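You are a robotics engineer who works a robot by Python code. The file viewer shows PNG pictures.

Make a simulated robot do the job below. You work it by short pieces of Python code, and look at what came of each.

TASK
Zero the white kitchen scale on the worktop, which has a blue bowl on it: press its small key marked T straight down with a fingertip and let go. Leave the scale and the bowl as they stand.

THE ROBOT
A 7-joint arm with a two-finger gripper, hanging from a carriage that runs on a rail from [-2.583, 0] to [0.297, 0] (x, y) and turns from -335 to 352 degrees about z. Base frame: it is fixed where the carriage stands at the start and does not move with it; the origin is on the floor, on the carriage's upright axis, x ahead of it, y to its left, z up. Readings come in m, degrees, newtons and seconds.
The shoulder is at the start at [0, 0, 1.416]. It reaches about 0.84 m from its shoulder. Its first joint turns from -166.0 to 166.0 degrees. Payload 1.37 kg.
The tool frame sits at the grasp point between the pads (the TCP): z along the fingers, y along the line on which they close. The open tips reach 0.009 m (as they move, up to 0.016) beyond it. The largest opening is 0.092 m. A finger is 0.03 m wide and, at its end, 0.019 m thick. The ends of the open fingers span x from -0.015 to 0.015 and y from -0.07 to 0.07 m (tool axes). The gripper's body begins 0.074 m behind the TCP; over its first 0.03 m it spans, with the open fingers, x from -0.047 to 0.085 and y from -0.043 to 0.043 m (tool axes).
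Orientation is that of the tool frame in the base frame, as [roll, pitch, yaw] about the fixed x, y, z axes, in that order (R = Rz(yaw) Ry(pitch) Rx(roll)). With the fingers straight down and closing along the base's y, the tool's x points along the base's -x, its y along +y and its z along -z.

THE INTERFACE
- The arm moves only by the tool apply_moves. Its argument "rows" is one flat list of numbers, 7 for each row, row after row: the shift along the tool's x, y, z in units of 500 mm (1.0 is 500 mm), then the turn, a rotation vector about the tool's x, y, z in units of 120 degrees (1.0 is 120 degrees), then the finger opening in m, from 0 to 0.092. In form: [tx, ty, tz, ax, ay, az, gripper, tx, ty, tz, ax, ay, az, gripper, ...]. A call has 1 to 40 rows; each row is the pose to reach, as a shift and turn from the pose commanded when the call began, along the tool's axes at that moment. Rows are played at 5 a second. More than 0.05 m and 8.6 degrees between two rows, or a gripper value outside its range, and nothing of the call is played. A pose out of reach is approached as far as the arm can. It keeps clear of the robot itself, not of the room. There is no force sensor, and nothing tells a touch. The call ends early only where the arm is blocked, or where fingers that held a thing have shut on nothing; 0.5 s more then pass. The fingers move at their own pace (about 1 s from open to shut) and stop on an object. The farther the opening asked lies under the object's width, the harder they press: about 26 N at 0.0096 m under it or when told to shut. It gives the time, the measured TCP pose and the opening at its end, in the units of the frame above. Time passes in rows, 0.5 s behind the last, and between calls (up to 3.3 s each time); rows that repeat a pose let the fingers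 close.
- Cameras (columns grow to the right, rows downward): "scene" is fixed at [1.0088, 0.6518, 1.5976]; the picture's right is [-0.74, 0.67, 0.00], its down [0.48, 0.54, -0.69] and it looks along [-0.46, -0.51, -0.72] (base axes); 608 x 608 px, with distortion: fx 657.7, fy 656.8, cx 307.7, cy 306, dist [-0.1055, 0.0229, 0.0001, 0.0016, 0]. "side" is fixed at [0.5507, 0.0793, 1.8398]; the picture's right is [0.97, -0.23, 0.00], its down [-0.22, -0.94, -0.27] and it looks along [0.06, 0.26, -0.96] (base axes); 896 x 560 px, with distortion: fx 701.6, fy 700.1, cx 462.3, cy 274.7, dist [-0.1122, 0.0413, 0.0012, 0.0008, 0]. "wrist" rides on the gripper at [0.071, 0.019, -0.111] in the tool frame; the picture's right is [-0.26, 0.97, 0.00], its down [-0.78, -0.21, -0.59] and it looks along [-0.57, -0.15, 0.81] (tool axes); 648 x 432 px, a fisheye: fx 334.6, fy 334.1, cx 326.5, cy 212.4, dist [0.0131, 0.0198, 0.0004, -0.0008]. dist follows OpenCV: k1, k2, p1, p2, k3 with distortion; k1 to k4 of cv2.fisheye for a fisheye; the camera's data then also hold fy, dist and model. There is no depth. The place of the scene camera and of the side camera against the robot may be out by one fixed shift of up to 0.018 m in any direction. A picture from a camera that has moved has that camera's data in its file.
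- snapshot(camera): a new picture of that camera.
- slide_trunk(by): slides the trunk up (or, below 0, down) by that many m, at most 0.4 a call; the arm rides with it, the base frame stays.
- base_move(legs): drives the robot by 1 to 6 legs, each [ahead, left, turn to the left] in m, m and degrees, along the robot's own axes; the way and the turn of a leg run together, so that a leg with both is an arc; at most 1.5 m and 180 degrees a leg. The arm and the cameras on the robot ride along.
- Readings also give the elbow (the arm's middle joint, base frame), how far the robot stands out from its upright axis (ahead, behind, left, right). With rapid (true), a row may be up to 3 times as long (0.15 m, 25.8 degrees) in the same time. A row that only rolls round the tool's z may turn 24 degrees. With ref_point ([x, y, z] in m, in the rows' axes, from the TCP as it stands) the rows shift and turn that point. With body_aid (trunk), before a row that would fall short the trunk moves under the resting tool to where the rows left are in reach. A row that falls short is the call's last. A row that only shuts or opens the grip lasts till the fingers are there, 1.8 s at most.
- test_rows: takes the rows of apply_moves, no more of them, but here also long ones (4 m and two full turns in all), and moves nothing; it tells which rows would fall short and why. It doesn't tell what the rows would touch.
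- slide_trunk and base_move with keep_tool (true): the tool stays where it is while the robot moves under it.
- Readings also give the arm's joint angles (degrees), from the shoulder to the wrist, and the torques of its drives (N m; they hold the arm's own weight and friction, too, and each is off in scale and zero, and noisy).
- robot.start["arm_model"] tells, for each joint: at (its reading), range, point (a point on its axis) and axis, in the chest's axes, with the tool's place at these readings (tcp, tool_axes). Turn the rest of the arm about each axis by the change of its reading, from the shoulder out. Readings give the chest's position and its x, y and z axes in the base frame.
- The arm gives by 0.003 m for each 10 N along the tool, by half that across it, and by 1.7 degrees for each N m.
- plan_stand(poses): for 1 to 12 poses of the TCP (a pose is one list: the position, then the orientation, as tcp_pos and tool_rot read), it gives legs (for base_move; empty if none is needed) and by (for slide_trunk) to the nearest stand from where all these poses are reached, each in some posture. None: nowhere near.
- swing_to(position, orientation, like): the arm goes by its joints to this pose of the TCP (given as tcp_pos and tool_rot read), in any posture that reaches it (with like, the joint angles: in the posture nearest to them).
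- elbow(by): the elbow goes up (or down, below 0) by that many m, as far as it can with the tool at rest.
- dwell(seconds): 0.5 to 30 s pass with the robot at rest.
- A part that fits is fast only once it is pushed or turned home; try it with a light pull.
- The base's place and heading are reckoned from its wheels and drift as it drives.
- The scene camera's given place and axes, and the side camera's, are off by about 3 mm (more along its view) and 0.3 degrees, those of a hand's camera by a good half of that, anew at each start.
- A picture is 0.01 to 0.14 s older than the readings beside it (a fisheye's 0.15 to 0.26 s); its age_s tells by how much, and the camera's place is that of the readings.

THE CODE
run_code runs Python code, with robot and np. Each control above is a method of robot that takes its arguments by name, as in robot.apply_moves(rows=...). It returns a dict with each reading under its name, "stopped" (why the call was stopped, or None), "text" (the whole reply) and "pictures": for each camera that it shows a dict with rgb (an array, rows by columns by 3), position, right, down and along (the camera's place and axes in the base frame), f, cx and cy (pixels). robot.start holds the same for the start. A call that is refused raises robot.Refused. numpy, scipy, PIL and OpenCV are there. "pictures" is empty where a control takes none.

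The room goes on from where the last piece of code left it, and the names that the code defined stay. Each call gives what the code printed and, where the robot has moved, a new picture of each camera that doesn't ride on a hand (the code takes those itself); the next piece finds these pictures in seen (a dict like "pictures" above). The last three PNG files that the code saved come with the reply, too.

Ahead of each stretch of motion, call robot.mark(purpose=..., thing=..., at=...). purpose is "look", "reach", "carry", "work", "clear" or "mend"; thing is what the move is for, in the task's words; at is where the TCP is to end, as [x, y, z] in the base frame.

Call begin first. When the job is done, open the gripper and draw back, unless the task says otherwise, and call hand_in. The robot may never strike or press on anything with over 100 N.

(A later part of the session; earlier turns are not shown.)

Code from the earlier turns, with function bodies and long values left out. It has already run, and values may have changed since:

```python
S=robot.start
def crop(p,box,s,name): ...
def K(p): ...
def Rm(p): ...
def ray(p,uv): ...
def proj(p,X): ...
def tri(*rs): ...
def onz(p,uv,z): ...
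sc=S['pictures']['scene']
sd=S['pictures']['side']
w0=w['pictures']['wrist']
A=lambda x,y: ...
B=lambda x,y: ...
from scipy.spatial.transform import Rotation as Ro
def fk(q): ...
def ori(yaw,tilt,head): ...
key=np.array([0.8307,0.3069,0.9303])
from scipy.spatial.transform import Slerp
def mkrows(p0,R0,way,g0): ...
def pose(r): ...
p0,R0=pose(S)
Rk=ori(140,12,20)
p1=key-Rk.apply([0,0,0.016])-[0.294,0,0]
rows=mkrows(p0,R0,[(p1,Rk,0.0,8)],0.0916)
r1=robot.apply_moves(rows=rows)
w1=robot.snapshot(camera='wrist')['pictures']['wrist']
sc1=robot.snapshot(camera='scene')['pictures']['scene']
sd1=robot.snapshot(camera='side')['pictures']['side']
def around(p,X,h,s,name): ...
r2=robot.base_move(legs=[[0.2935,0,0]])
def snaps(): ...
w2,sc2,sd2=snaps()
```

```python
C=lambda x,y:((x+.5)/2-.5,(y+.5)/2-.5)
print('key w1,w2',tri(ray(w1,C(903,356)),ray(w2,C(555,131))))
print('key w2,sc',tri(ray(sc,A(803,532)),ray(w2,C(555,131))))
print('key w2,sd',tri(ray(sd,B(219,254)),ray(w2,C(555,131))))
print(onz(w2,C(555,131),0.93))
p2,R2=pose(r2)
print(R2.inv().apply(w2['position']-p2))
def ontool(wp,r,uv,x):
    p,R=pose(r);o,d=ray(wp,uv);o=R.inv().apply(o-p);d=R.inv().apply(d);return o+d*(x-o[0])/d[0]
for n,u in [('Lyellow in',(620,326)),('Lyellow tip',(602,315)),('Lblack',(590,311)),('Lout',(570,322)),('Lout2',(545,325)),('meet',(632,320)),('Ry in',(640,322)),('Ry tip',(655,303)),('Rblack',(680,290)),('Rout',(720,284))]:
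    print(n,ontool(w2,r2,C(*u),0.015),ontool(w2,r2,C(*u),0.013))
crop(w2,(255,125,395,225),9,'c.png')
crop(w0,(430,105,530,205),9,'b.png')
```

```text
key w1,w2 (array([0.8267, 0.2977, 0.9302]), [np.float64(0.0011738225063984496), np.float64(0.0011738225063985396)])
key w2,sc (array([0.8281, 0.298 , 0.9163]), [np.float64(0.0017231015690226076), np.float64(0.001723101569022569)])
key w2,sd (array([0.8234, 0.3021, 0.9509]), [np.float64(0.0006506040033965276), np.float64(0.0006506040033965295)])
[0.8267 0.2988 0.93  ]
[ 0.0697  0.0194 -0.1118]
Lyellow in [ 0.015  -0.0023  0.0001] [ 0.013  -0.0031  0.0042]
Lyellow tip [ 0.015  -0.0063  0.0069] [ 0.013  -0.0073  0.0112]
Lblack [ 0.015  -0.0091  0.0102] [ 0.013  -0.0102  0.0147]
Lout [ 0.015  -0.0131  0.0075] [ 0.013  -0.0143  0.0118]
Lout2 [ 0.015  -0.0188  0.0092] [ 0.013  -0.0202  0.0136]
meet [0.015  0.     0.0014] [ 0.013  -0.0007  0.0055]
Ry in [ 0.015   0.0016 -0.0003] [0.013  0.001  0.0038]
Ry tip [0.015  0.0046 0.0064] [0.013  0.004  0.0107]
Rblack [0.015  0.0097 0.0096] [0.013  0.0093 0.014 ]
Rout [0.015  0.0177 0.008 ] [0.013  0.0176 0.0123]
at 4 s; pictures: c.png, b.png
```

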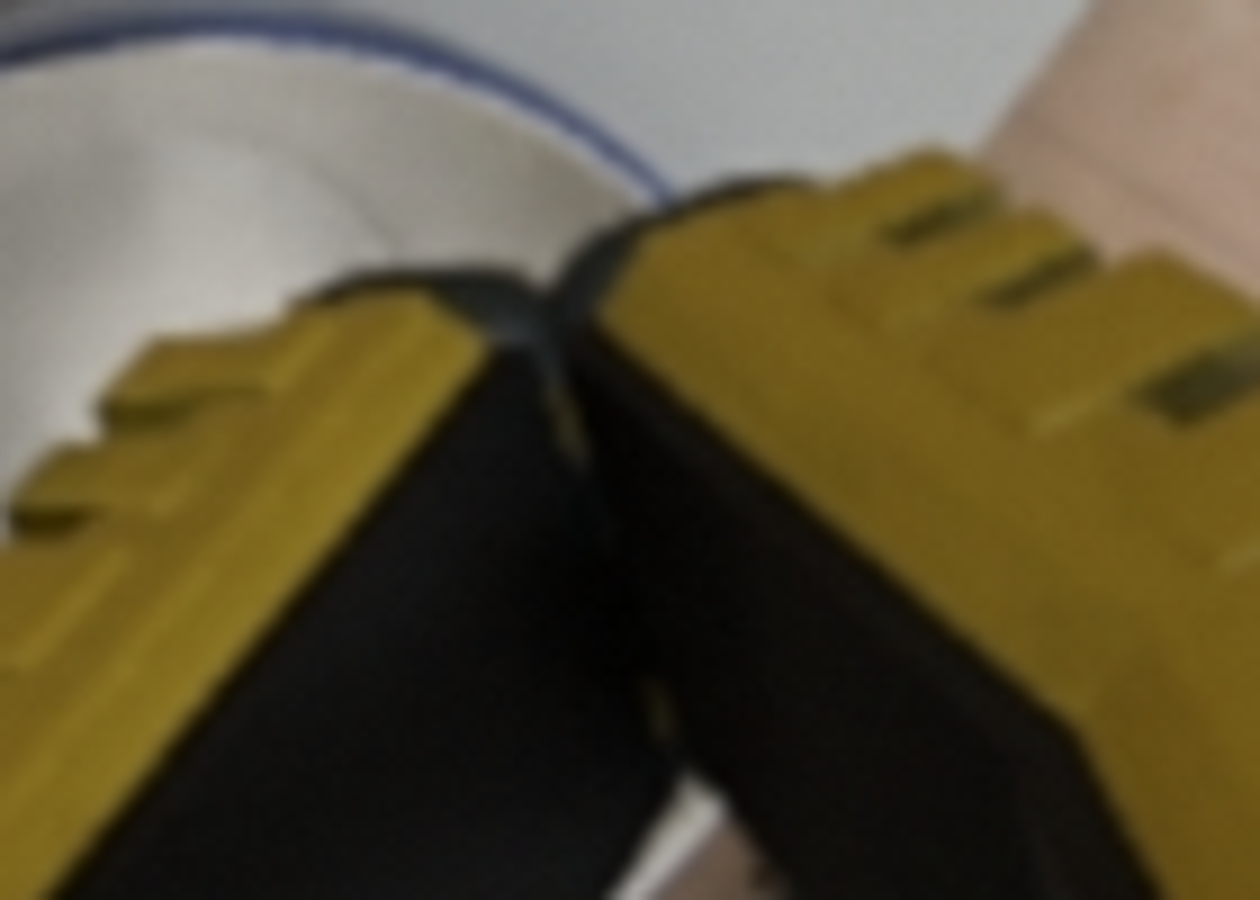

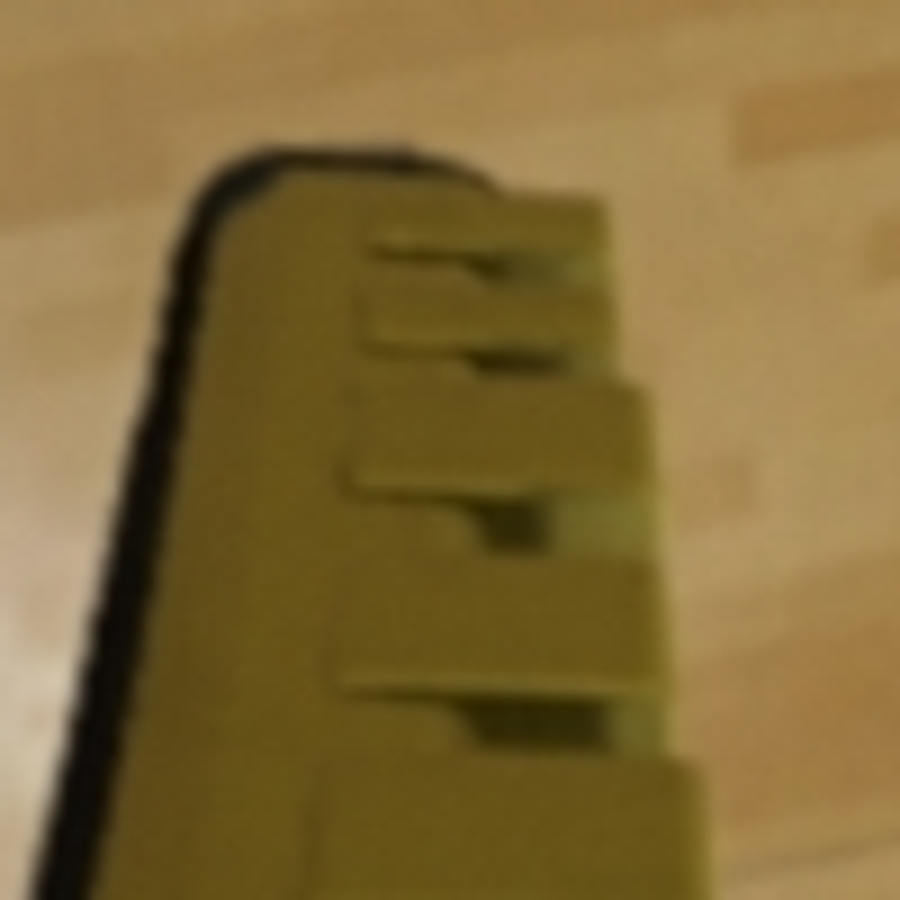

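```python
robot.mark(purpose='reach',thing='key marked T on the kitchen scale',at=[0.824,0.306,1.051])
r3=robot.slide_trunk(by=-0.125);print(r3['text'])
w3,sc3,sd3=snaps()
crop(w3,(0,0,648,432),2,'c.png')
around(sc3,r3['tcp_pos'],70,7,'a.png')
key=np.array([0.8267,0.298,0.9302])
print(proj(w3,key)*2+.5)
Rk=ori(130,14,0);cp=np.array([0.011,-0.012,0.010])
pk=key-Rk.apply(cp);print(pk)
p3,R3=pose(r3)
print(robot.test_rows(rows=mkrows(p3,R3,[(pk+[0,0,.025],Rk,0,4),(pk-[0,0,.012],Rk,0,3)],0))['text'])
```

```text
time: 6.4
tcp_pos: [0.8239, 0.3049, 1.0498]
tool_rot: [169.3, 5.9, 139.4]
finger_gap: 0.0
joint angles: [-36.7, 50.6, 42.3, 9.5, -3.3, -90.8, 76.3]
joint torques: [0.77, 14.55, 14.52, 6.98, -0.96, 0.32, -0.03]
elbow: [0.5111, 0.163, 1.2334]
trunk travel left (down, up): [-0.329, 0.331]
robot x, y, heading: [0.2942, -0.0033, -0.3]
stands out: [0.563, 0.094, 0.384, 0.094]
chest position: [0.2903, -0.0008, 1.293]
chest axes: [[1.0, -0.0014, 0.0], [0.0014, 1.0, 0.0], [0.0, 0.0, 1.0]]
a.png (np.int64(143), np.int64(338), np.int64(283), np.int64(478)) 7
[578.2803 214.3432]
[0.8401 0.2973 0.9438]
every row is in reach
at 6 s; pictures: scene, side, c.png, a.png
```

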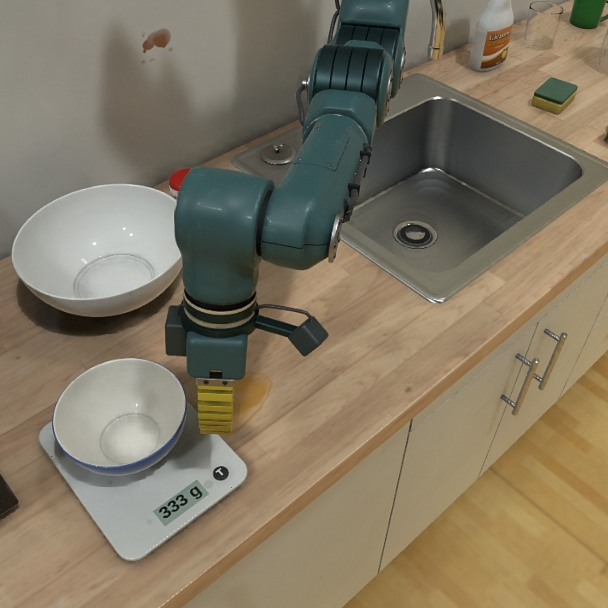

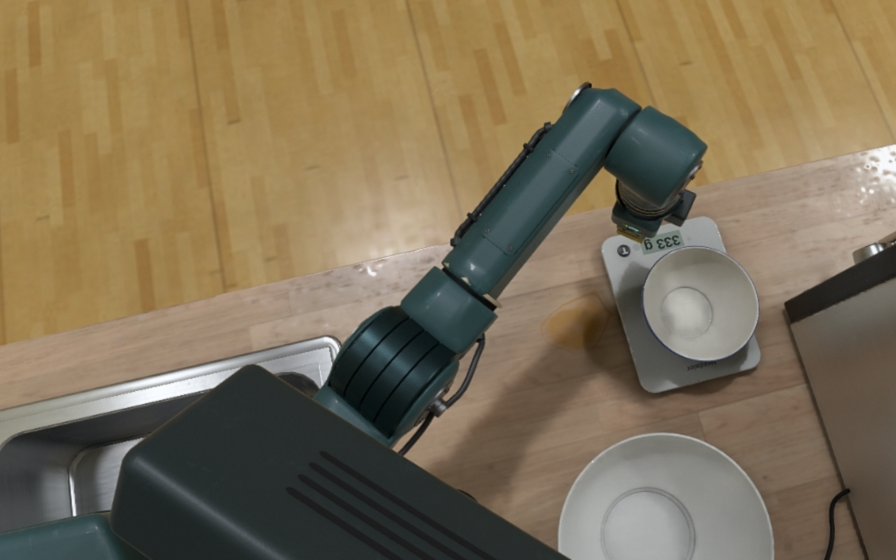

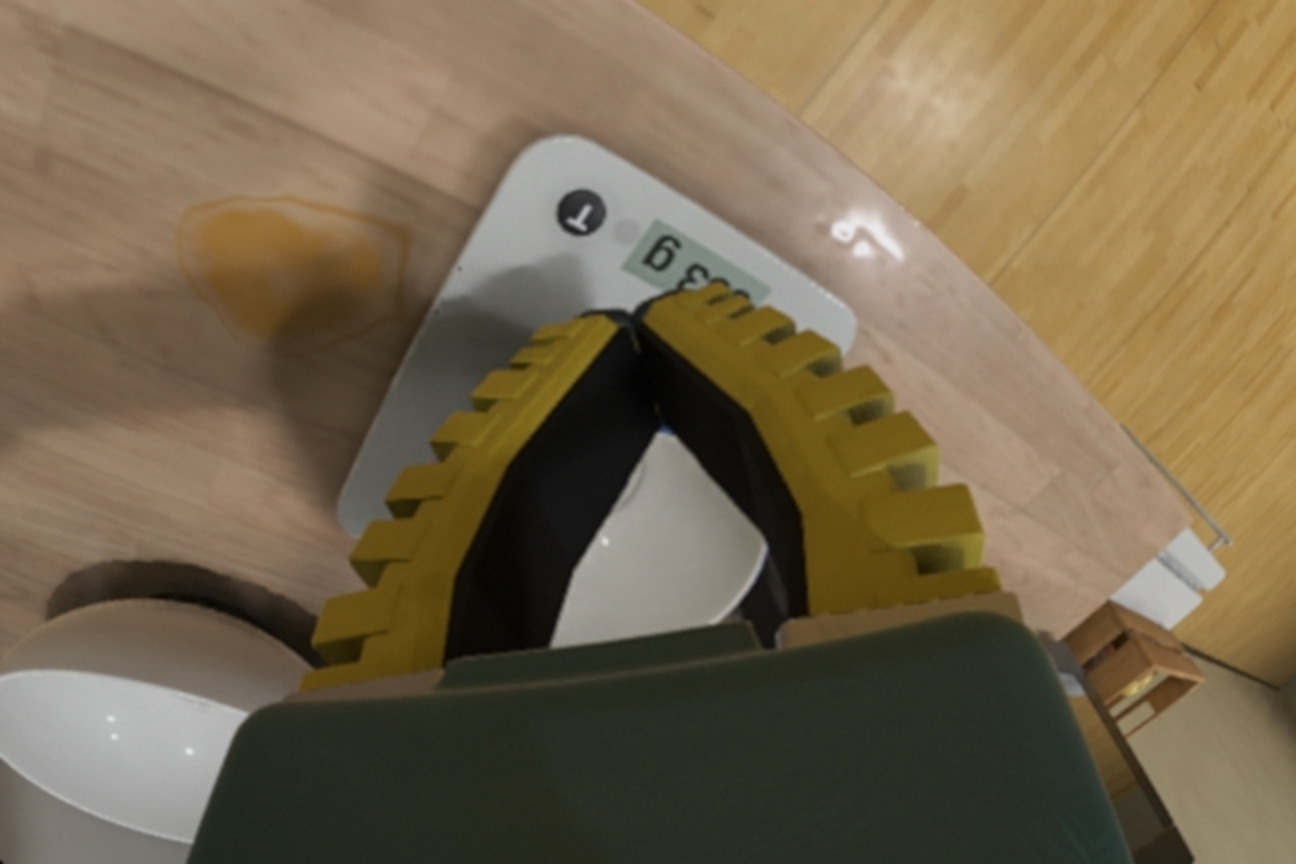

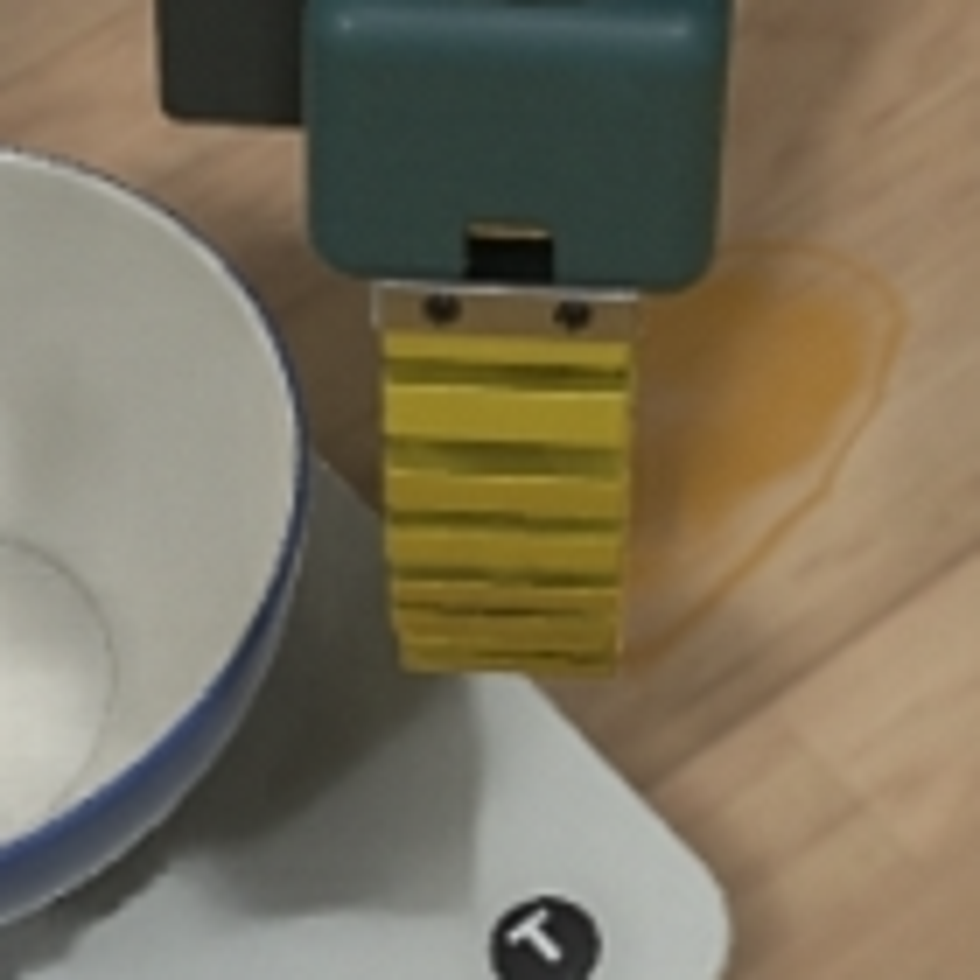

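```python
key,e=tri(ray(w1,C(903,356)),ray(w2,C(555,131)),ray(w3,C(581,213)),ray(w3,C(581,213)));print(key,e)
pk=key-Rk.apply(cp);ph=pk+[0,0,.02]
robot.mark(purpose='reach',thing='key marked T on the kitchen scale',at=[float(x) for x in ph])
r4=robot.apply_moves(rows=mkrows(p3,R3,[(ph+[0,0,.025],Rk,0,3),(ph,Rk,0,2)],0));print(r4['text'],ph,Rk.as_euler('xyz',degrees=True))
w4,sc4,sd4=snaps()
crop(w4,(220,90,400,220),7,'c.png')
around(sc4,r4['tcp_pos'],70,7,'a.png');around(sd4,r4['tcp_pos'],70,7,'b.png')
print((proj(w4,key)-[220,90]+.5)*7)
```

```text
[0.8273 0.2981 0.9293] [np.float64(0.0017506219642652535), np.float64(0.0007882738191444478), np.float64(0.0006135117707268289), np.float64(0.0006135117707268289)]
time: 7.8
tcp_pos: [0.8404, 0.2979, 0.9628]
tool_rot: [169.7, 9.0, 129.2]
finger_gap: 0.0
joint angles: [-37.1, 54.3, 25.8, 9.0, -8.7, -78.4, 88.0]
joint torques: [1.33, 15.47, 15.68, 7.76, -1.17, 0.32, -0.06]
elbow: [0.5196, 0.1725, 1.2088]
joints allow a turn about the tool's z of: [80.0, -260.0]
trunk travel left (down, up): [-0.329, 0.331]
robot x, y, heading: [0.2942, -0.0033, -0.3]
stands out: [0.577, 0.094, 0.395, 0.094]
chest position: [0.2901, -0.001, 1.293]
chest axes: [[1.0, -0.0014, -0.0002], [0.0014, 1.0, -0.0001], [0.0002, 0.0001, 1.0]] [0.8407 0.2974 0.963 ] [169.1869   8.9461 129.1516]
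a.png (np.int64(136), np.int64(388), np.int64(276), np.int64(528)) 7
b.png (np.int64(568), np.int64(178), np.int64(708), np.int64(318)) 7
[466.5601 384.5698]
at 8 s; pictures: scene, side, c.png, a.png, b.png
```

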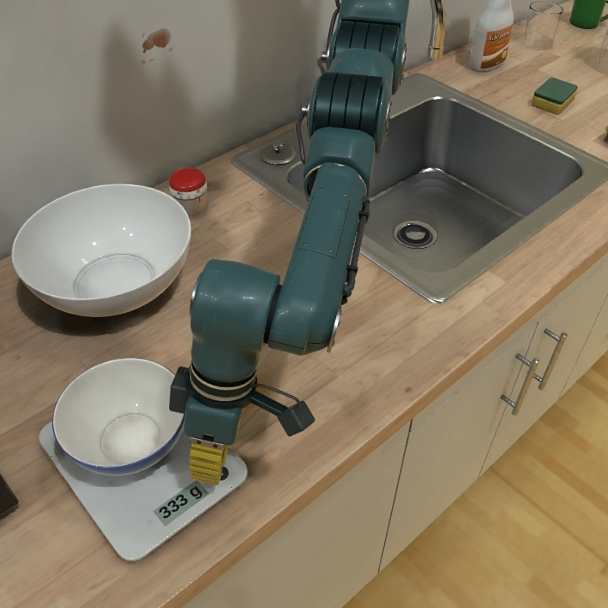

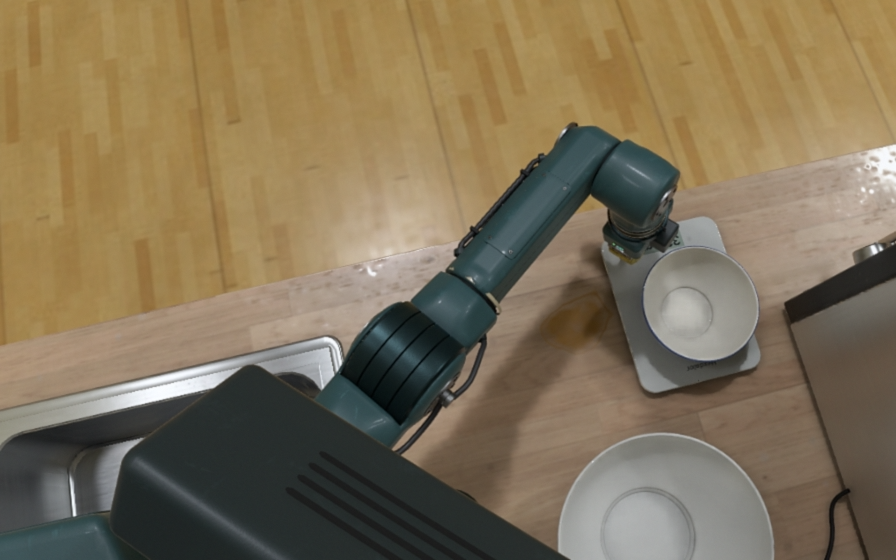

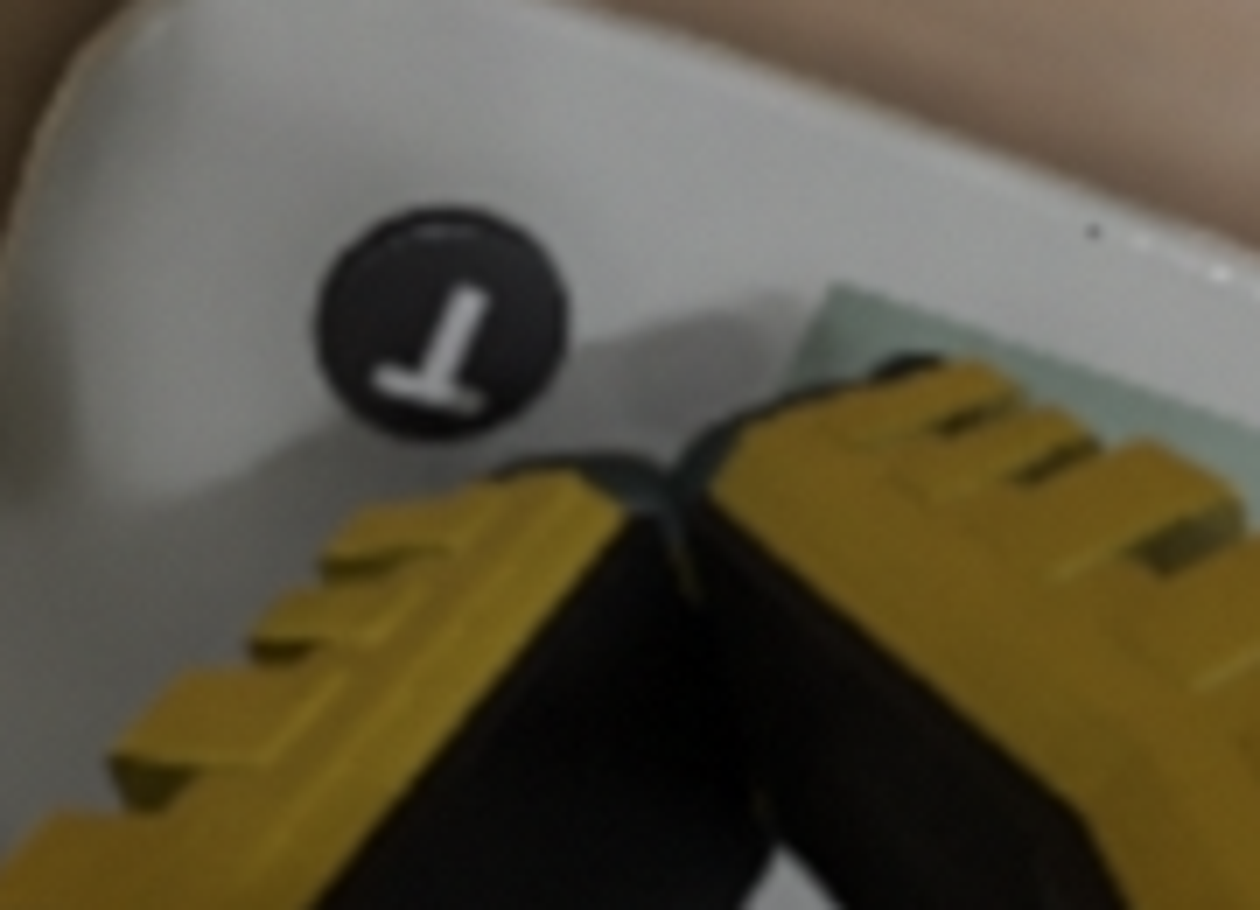

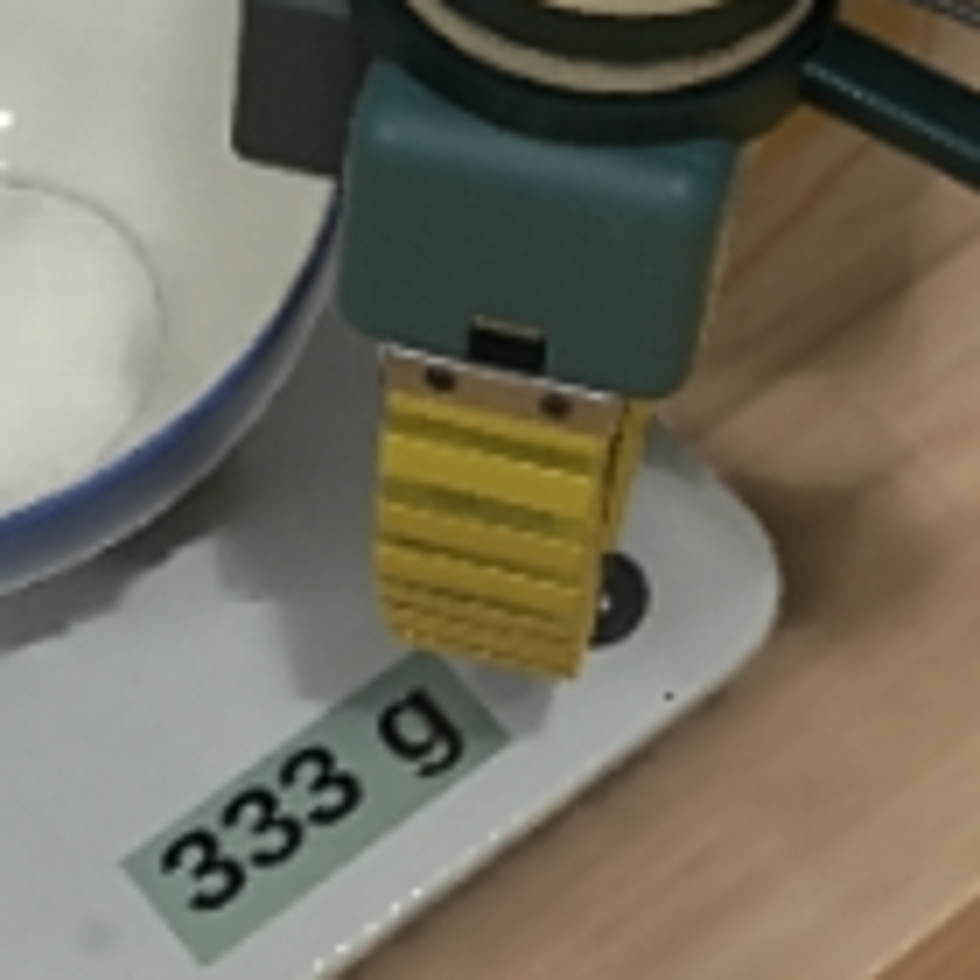

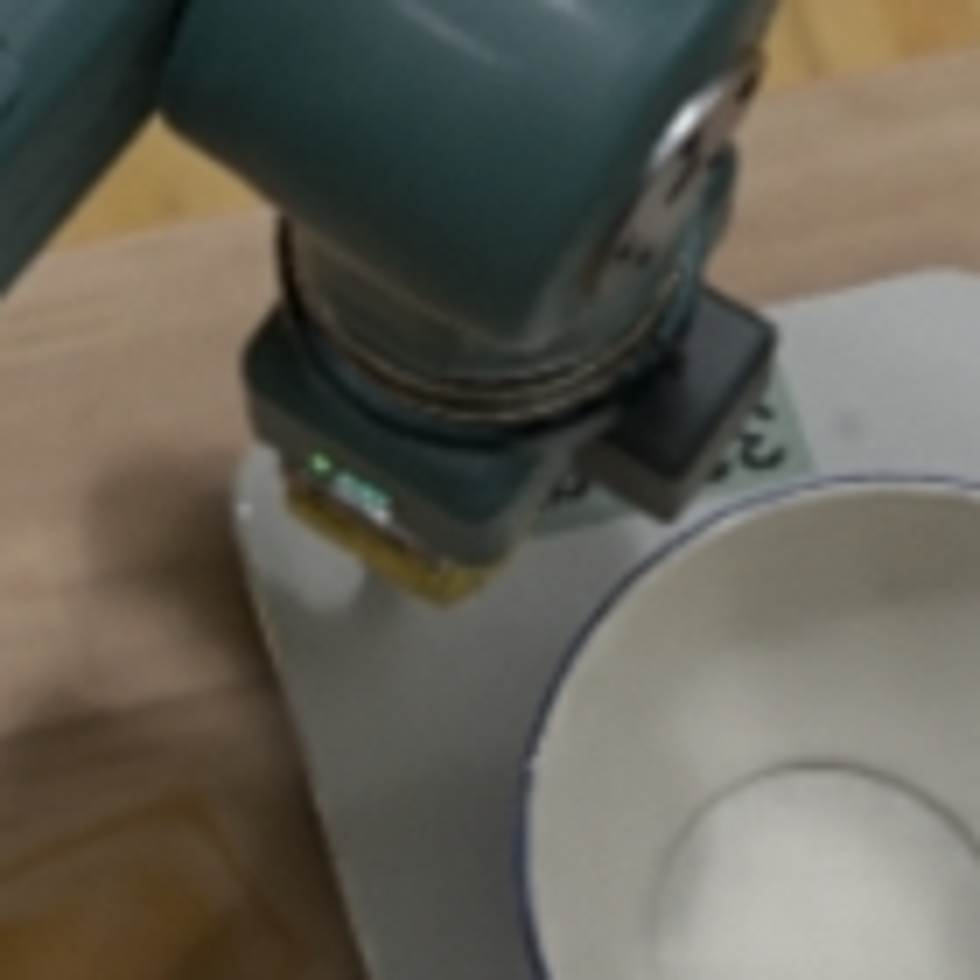

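```python
from scipy.ndimage import map_coordinates
from scipy.optimize import least_squares
def edge(p,c,r):
    g=np.asarray(p['rgb']).astype(float).mean(2);pts=[]
    for a in np.linspace(0,2*np.pi,40,endpoint=False):
        t=np.linspace(r-3.0,r+3.5,66);d=np.array([np.cos(a),np.sin(a)])
        v=map_coordinates(g,[c[1]+t*d[1],c[0]+t*d[0]],order=1);th=(v.min()+v[-1])/2
        i=np.where(v<th)[0][-1];pts.append(np.array(c)+d*t[i])
    return np.array(pts)
D=lambda x,y:(220+(x+.5)/7-.5,90+(y+.5)/7-.5)
w4b=robot.snapshot(camera='wrist')['pictures']['wrist']
obs={'sc':(sc,A(803,532),7.6),'sd':(sd,B(219,254),6.5),'w2':(w2,C(555,131),8.5),'w3':(w3,C(581,213),12),'w4':(w4,D(441,323),17.5),'w4b':(w4b,D(441,323),17.5)}
for n,(p,c,r) in obs.items():
    E=edge(p,c,r)
    for z in (0.93,0.92):
        P=np.array([onz(p,u,z)[:2] for u in E]);s=np.linalg.lstsq(np.c_[2*P,np.ones(len(P))],(P**2).sum(1),rcond=None)[0]
        print(n,z,s[:2],round(2*np.sqrt(s[2]+s[0]**2+s[1]**2),4),E.mean(0))
print(tri(ray(w2,C(555,131)),ray(w3,C(581,213)),ray(w4,D(441,323))))
for z in (0.93,0.925,0.92):
  print(z,[round(float(np.linalg.norm(onz(p,a,z)-onz(p,b,z))),4) for p,a,b in [(sc,A(803,532),A(756,617)),(w2,C(555,131),C(606,137)),(w3,C(581,213),C(656,218)),(w4,D(441,323),D(836,281))]])
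for wp,r in ((w1,r1),(w2,r2),(w3,r3),(w4,r4),(w4b,r4)):
    p,R=pose(r);print(R.inv().apply(wp['position']-p),R.inv().apply(wp['along']),fk(r['joint angles'])[0]+r['chest position']-p)
crop(w4b,(0,0,648,432),2,'c.png')
```

```text
sc 0.93 [0.8311 0.3068] 0.0181 [220.3662 472.7803]
sc 0.92 [0.8284 0.3016] 0.0184 [220.3662 472.7803]
sd 0.93 [0.8304 0.3072] 0.0178 [623.3672 250.432 ]
sd 0.92 [0.8335 0.3097] 0.018 [623.3672 250.432 ]
w2 0.93 [0.8268 0.2985] 0.0174 [277.2304  65.3894]
w2 0.92 [0.8287 0.2968] 0.0179 [277.2304  65.3894]
w3 0.93 [0.8272 0.299 ] 0.0178 [290.2047 106.031 ]
w3 0.92 [0.8301 0.2965] 0.0186 [290.2047 106.031 ]
w4 0.93 [0.824  0.3019] 0.017 [282.5654 135.7646]
w4 0.92 [0.827  0.2972] 0.0183 [282.5654 135.7646]
w4b 0.93 [0.8241 0.3019] 0.017 [282.5739 135.7708]
w4b 0.92 [0.827  0.2972] 0.0183 [282.5739 135.7708]
(array([0.8288, 0.2967, 0.919 ]), [np.float64(0.00035152952661095146), np.float64(0.0017343434801577043), np.float64(0.0015837866448283203)])
0.93 [0.0289, 0.0273, 0.0277, 0.0261]
0.925 [0.0292, 0.0277, 0.0283, 0.0271]
0.92 [0.0294, 0.0281, 0.0289, 0.0281]
[ 0.071   0.0183 -0.1122] [-0.5699 -0.1545  0.8071] [-0.0005 -0.0012 -0.0002]
[ 0.0697  0.0194 -0.1118] [-0.5684 -0.1566  0.8078] [ 0.0006 -0.0006 -0.0005]
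[ 0.0705  0.0207 -0.1134] [-0.5676 -0.1576  0.8081] [-0.0005  0.0004  0.0007]
[ 0.0704  0.019  -0.1112] [-0.5694 -0.1537  0.8075] [-0.0011  0.0002 -0.0002]
[ 0.0704  0.019  -0.1112] [-0.5694 -0.1537  0.8075] [-0.0011  0.0002 -0.0002]
at 8 s; pictures: c.png
```

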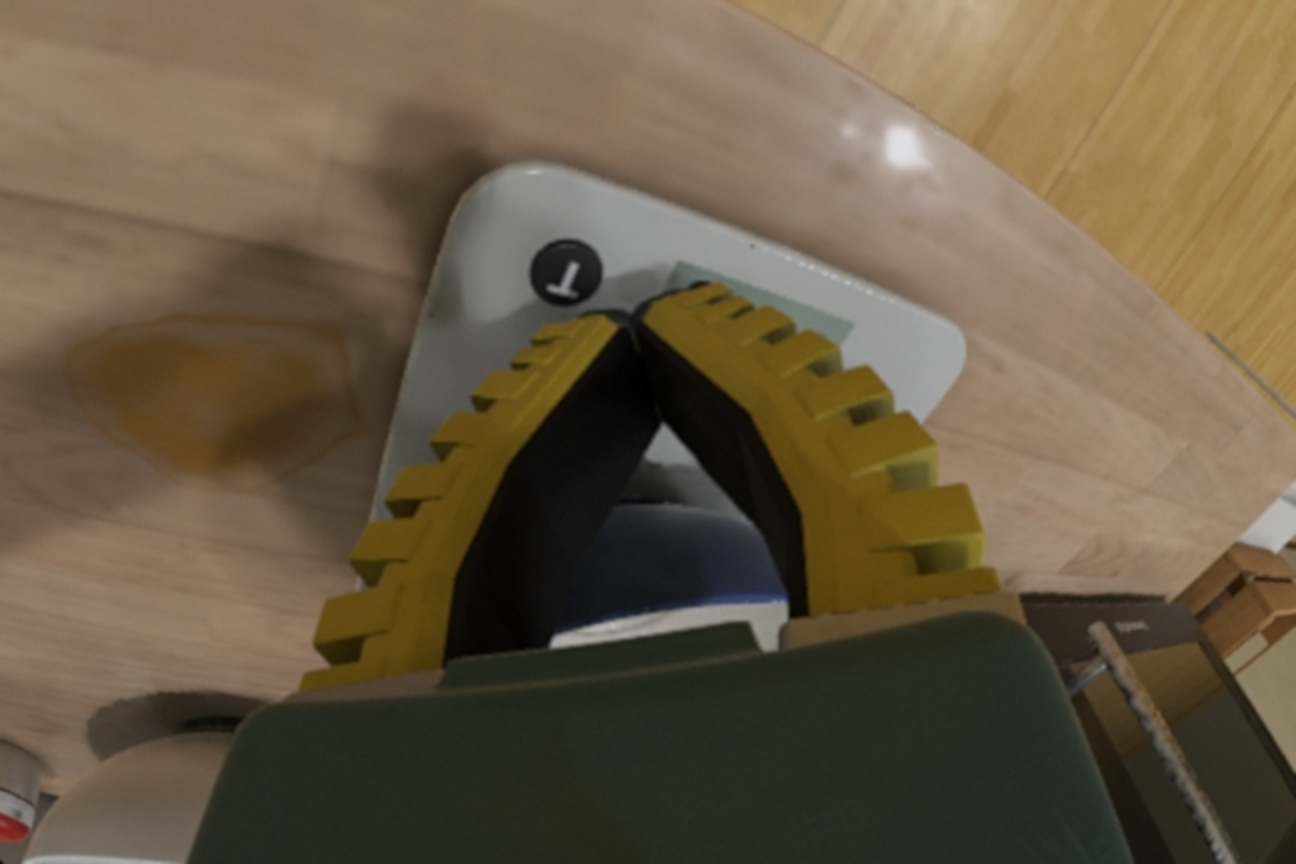

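```python
def U(b,s,x,y): return (b[0]+(x+.5)/s-.5,b[1]+(y+.5)/s-.5)
rs=[r1,r2,r3,r4];ws=[w1,w2,w3,w4]
Rc=Ro.from_matrix(np.array([pose(r)[1].inv().as_matrix()@Rm(wp).T for r,wp in zip(rs,ws)])).mean()
tc=np.array([0.0706,0.019,-0.1114])
PP=[]
for r,wp in zip(rs,ws):
    p,R=pose(r);Rb=Ro.from_matrix(Rm(wp).T)*Rc.inv();pb=wp['position']-Rb.apply(tc)
    PP.append(((p+pb)/2,Ro.concatenate([R,Rb]).mean()))
world=[(0,'sc',None,(220.37,472.78)),(0,'sd',None,(623.37,250.43)),(0,'w',0,C(903,356)),(0,'w',1,(277.23,65.39)),(0,'w',2,(290.2,106.03)),(0,'w',3,(282.57,135.77)),
(1,'sc',None,A(711,559)),(1,'sd',None,B(320,275)),(1,'w',1,C(585,172)),(1,'w',2,C(622,267)),
(2,'sc',None,A(756,617)),(2,'sd',None,B(296,194)),(2,'w',1,C(606,137)),(2,'w',2,C(656,218)),(2,'w',3,D(836,281)),
(3,'sc',None,A(580,745)),(3,'sd',None,B(499,149)),(3,'w',1,C(694,188)),(3,'w',2,C(772,290)),(3,'w',3,C(854,323))]
b1,b2,b3,b4=(370,141),(148,274),(143,338),(136,388)
tool=[(0,-1,1,'sc',1,U(b2,8,327,42)),(0,1,1,'sc',1,U(b2,8,505,54)),(0,-1,1,'sc',2,U(b3,7,441,308)),(0,1,1,'sc',2,U(b3,7,572,315)),(0,-1,1,'sc',3,U(b4,7,440,378)),(0,1,1,'sc',3,U(b4,7,556,404)),(0,1,1,'sc',0,U(b1,8,717,10)),
(0,1,-1,'sd',1,U((620,132),8,253,435)),(0,-1,-1,'sd',1,U((620,132),8,387,491)),
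(1,-1,1,'sc',0,U(b1,8,360,567)),(1,1,1,'sc',0,U(b1,8,578,578)),(1,-1,1,'sc',1,U(b2,8,295,628)),(1,1,1,'sc',1,U(b2,8,577,638)),(1,-1,1,'sc',2,U(b3,7,402,670)),(1,1,1,'sc',2,U(b3,7,615,677)),(1,-1,1,'sc',3,U(b4,7,390,637)),(1,1,1,'sc',3,U(b4,7,578,680)),
(1,1,1,'w',3,D(975,358)),(1,1,-1,'w',3,D(365,508))]
def cam(x,n,i):
    if n=='w':
        p,R=tp(x,i);pos=p+R.apply(tc+x[15:18]);Rr=R*Ro.from_rotvec(x[18:21])*Rc;b=w4
    else:
        b=sc if n=='sc' else sd;k=3 if n=='sc' else 9
        pos=b['position']+x[:3]+x[k:k+3];Rr=Ro.from_rotvec(x[k+3:k+6])*Ro.from_matrix(Rm(b).T)
    m=Rr.as_matrix().T;return dict(b,position=pos,right=m[0],down=m[1],along=m[2])
def tp(x,i): return PP[i][0]+x[21+6*i:24+6*i],Ro.from_rotvec(x[24+6*i:27+6*i])*PP[i][1]
sig=np.array([.01]*3+([.003]*3+[.004]*3)*2+[.0013]*3+[.0025]*3+([.0006]*3+[.002]*3)*4)
def res(x):
    o=list(x[:45]/sig);W=x[45:57].reshape(4,3);T=x[57:].reshape(2,3)
    for j,n,i,u in world:o+=list((proj(cam(x,n,i),W[j])-u)/.5)
    for j,sx,sy,n,i,u in tool:
        p,R=tp(x,i);o+=list((proj(cam(x,n,i),p+R.apply(T[j]*[sx,sy,1]))-u)/.6)
    return np.array(o)
x0=np.r_[np.zeros(45),.827,.298,.922,.852,.287,.922,.853,.31,.922,.912,.31,.922,.008,.04,-.07,.015,.018,.008]
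f=least_squares(res,x0,x_scale=1e-3);x=f.x;se=np.sqrt(np.diag(np.linalg.inv(f.jac.T@f.jac)))
print(f.cost*2,len(f.fun)-len(x));print(x[:3],x[15:21]);print(x[45:].reshape(-1,3));print(se[45:].reshape(-1,3));print(tp(x,3)[0])
cw=cam(x,'w',3);p,R=tp(x,3)
for u in [D(520,460),D(560,453),D(610,455)]:
    o,d=ray(cw,u);o=R.inv().apply(o-p);d=R.inv().apply(d);print([o+d*(xx-o[0])/d[0] for xx in (.015,.014,.013)])
```

```text
107.14971947376996 60
[ 0.0009 -0.0072  0.0021] [-0.0007  0.0017  0.0002  0.0021  0.0028  0.0004]
[[ 0.8292  0.2979  0.9214]
 [ 0.855   0.2863  0.9215]
 [ 0.8553  0.3096  0.92  ]
 [ 0.9153  0.3096  0.9204]
 [ 0.0082  0.0422 -0.0779]
 [ 0.0146  0.0187  0.0124]]
[[0.0006 0.0006 0.0019]
 [0.0007 0.0006 0.002 ]
 [0.0007 0.0006 0.0019]
 [0.0008 0.0006 0.0017]
 [0.0002 0.001  0.002 ]
 [0.0002 0.0002 0.0017]]
[0.8415 0.2982 0.9644]
[array([ 0.015 , -0.0086,  0.0121]), array([ 0.014 , -0.0092,  0.0144]), array([ 0.013 , -0.0097,  0.0166])]
[array([ 0.015 , -0.0061,  0.0117]), array([ 0.014 , -0.0066,  0.0139]), array([ 0.013 , -0.0071,  0.0161])]
[array([ 0.015 , -0.003 ,  0.0096]), array([ 0.014 , -0.0034,  0.0118]), array([ 0.013 , -0.0038,  0.014 ])]
at 8 s; pictures: none, as the robot has not moved
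```

```python
p4,R4=pose(r4)
cp=np.array([0.012,-0.0135,0.013]);d=x[45:48]-(p+R.apply(cp));print(d)
lat=np.array([d[0],d[1],0]);pp=p4+lat+[0,0,-0.0295]
robot.mark(purpose='work',thing='key marked T on the kitchen scale',at=[float(v) for v in pp])
r5=robot.apply_moves(rows=mkrows(p4,R4,[(p4+lat+[0,0,-.010],R4,0,1),(p4+lat+[0,0,-.018],R4,0,1),(pp,R4,0,3)],0));print(r5['text'],pp)
w5,sc5,sd5=snaps()
crop(w5,(220,90,400,220),7,'c.png');crop(sc5,(136,388,276,528),7,'a.png');crop(sd5,(568,178,708,318),7,'b.png')
```

```text
[ 0.002  -0.0007 -0.0261]
time: 9.1
tcp_pos: [0.8445, 0.2984, 0.9417]
tool_rot: [169.7, 8.9, 129.4]
finger_gap: 0.0
joint angles: [-36.7, 58.0, 18.5, 9.0, -8.5, -74.7, 87.9]
joint torques: [1.78, 10.81, 8.92, 3.55, -0.17, 1.64, 0.04]
elbow: [0.525, 0.1765, 1.2108]
joints allow a turn about the tool's z of: [80.0, -260.0]
trunk travel left (down, up): [-0.329, 0.331]
robot x, y, heading: [0.2941, -0.0033, -0.3]
stands out: [0.581, 0.094, 0.395, 0.094]
chest position: [0.29, -0.0008, 1.2932]
chest axes: [[1.0, -0.0014, -0.0003], [0.0014, 1.0, 0.0], [0.0003, 0.0, 1.0]] [0.8424 0.2972 0.9333]
at 9 s; pictures: scene, side, c.png, a.png, b.png
```

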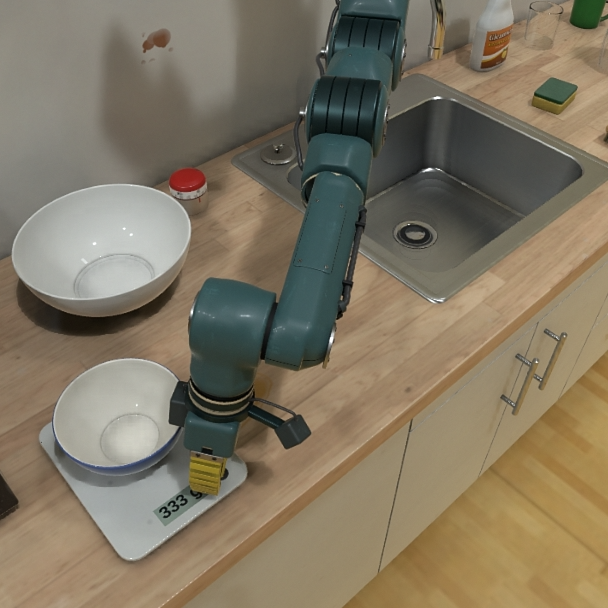

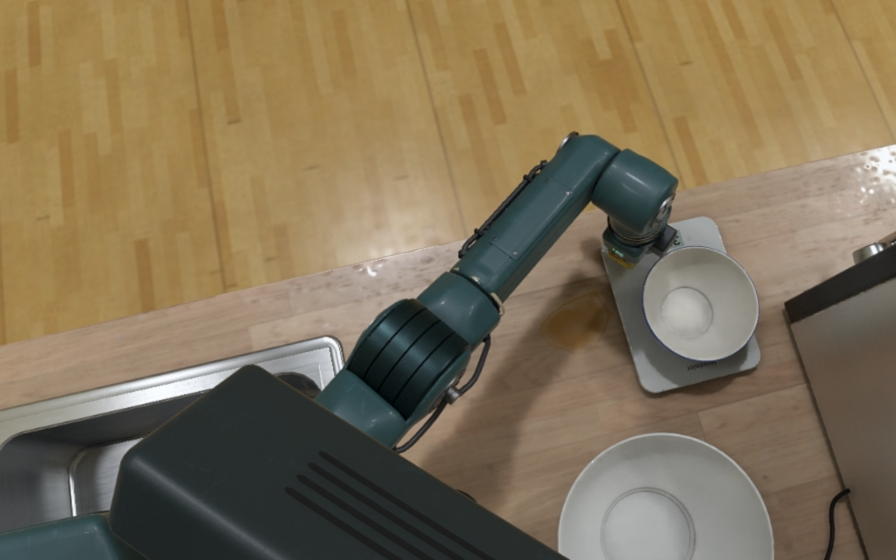

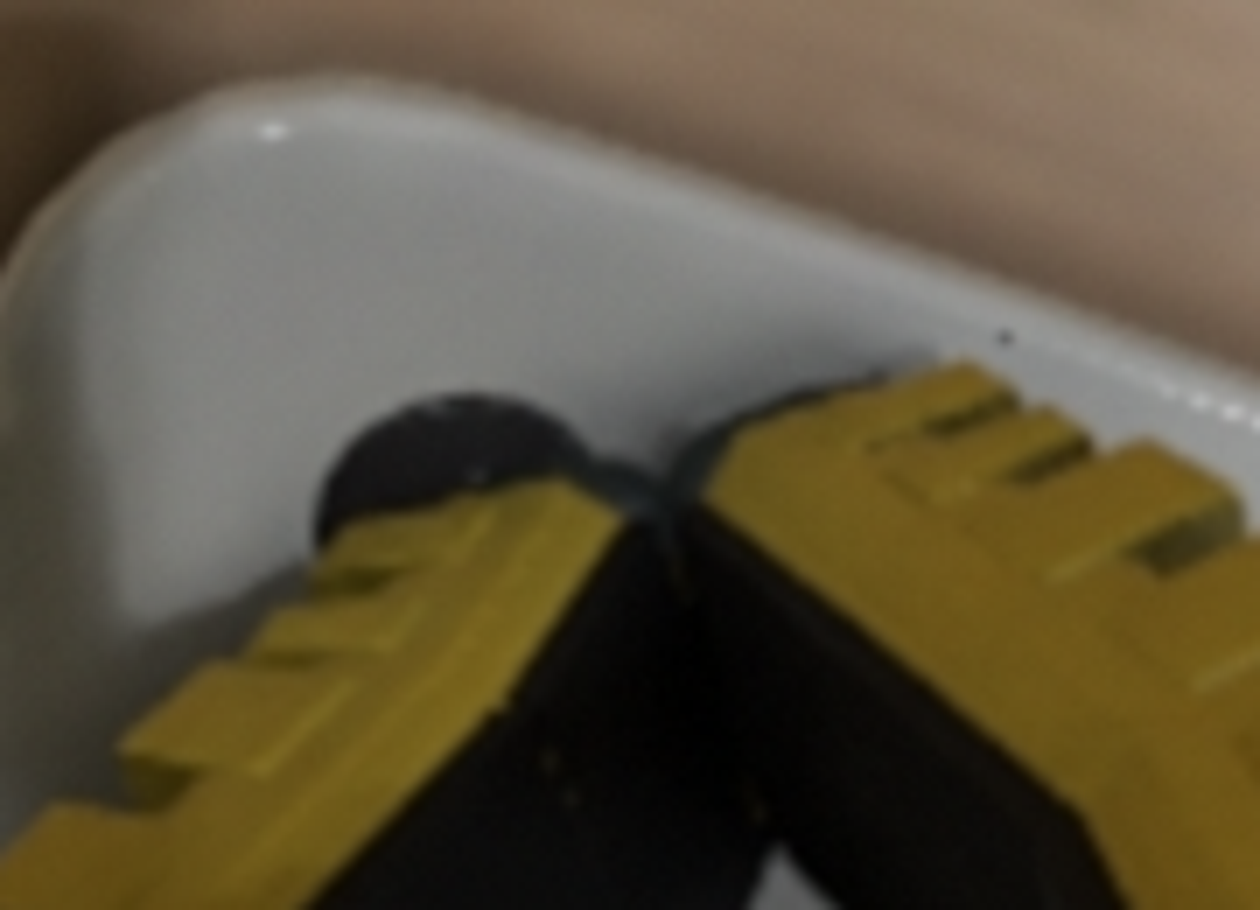

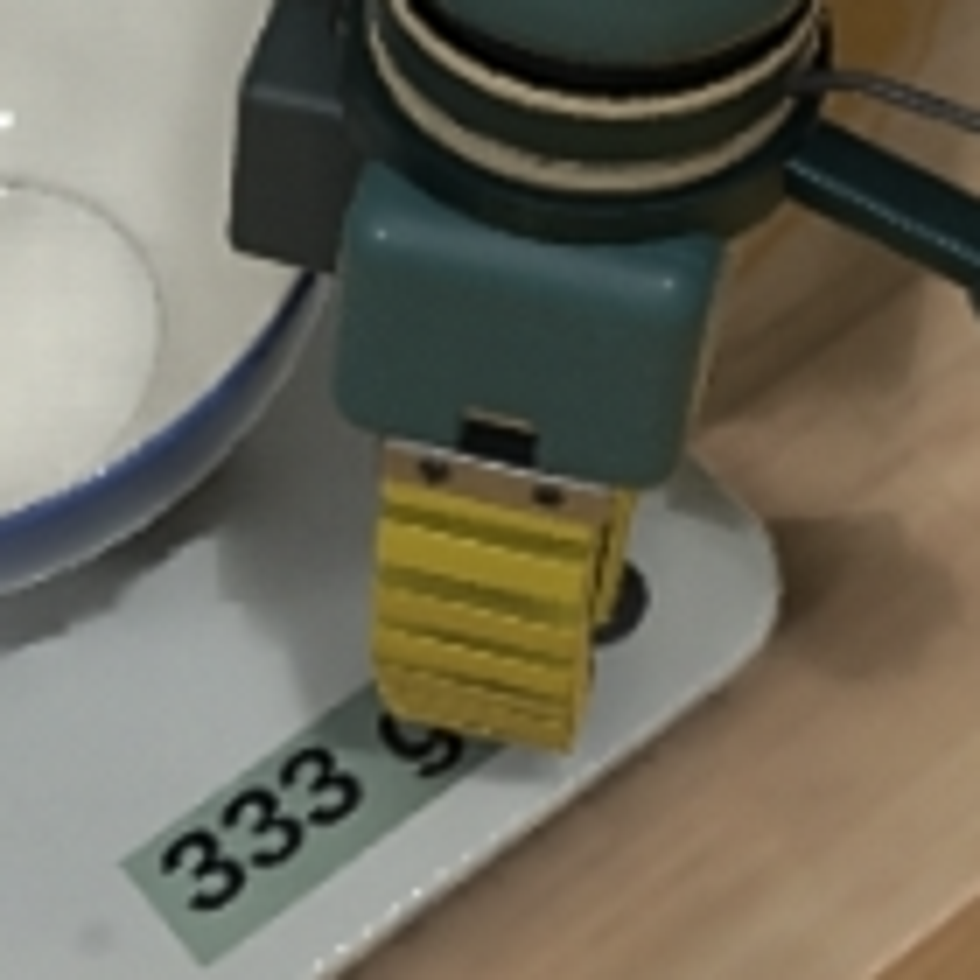

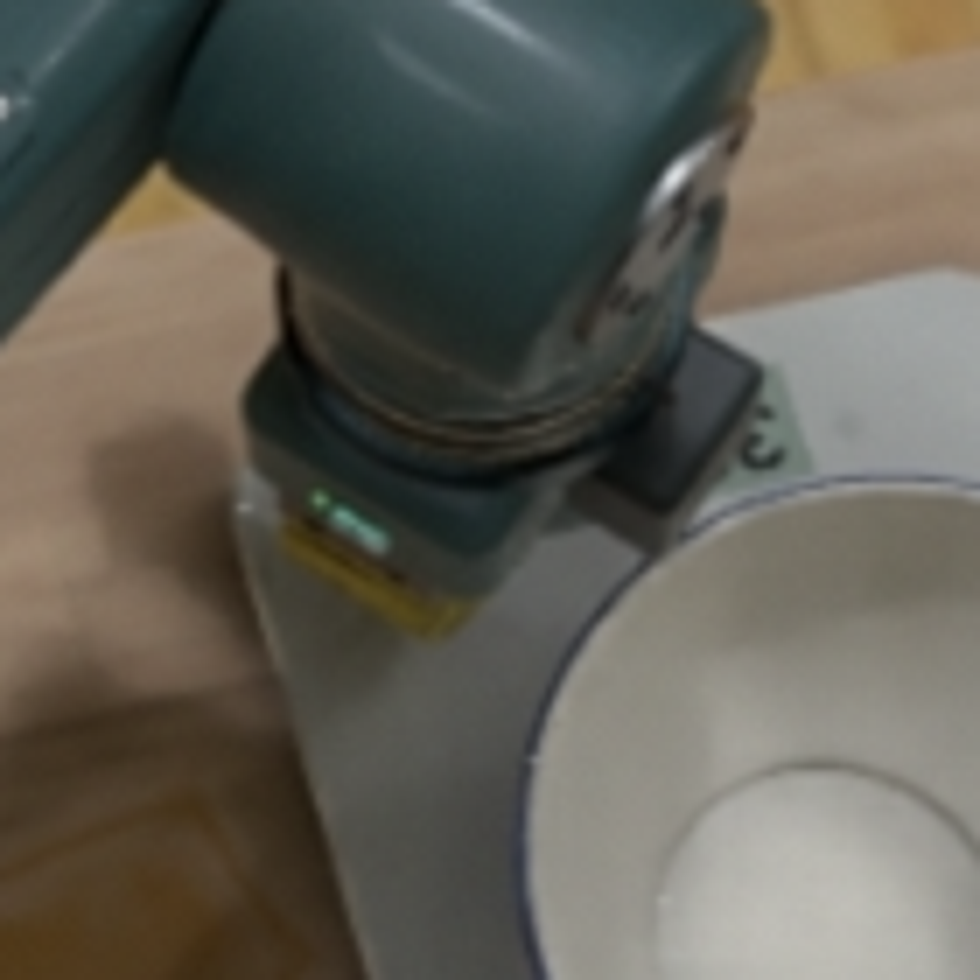

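```python
pu=pp+[0,0,.045]
robot.mark(purpose='clear',thing='key marked T on the kitchen scale',at=[float(v) for v in pu])
r6=robot.apply_moves(rows=mkrows(pp,R4,[(pp+[0,0,.015],R4,0,1),(pu,R4,0,1)],0));print(r6['text'])
w6,sc6,sd6=snaps()
crop(w6,(220,70,400,200),7,'c.png');crop(sc6,(136,388,276,528),7,'a.png')
```

```text
time: 10.0
tcp_pos: [0.8416, 0.2954, 0.9797]
tool_rot: [169.4, 9.0, 129.1]
finger_gap: 0.0
joint angles: [-36.8, 53.2, 26.3, 14.3, -8.4, -82.9, 87.0]
joint torques: [0.77, 15.44, 15.24, 7.72, -1.15, 0.19, -0.08]
elbow: [0.5173, 0.1713, 1.2036]
joints allow a turn about the tool's z of: [80.0, -260.0]
trunk travel left (down, up): [-0.332, 0.328]
robot x, y, heading: [0.2942, -0.0033, -0.3]
stands out: [0.578, 0.094, 0.392, 0.094]
chest position: [0.2907, -0.0006, 1.2907]
chest axes: [[1.0, -0.0015, -0.0003], [0.0015, 1.0, -0.0001], [0.0003, 0.0001, 1.0]]
at 10 s; pictures: scene, side, c.png, a.png
```

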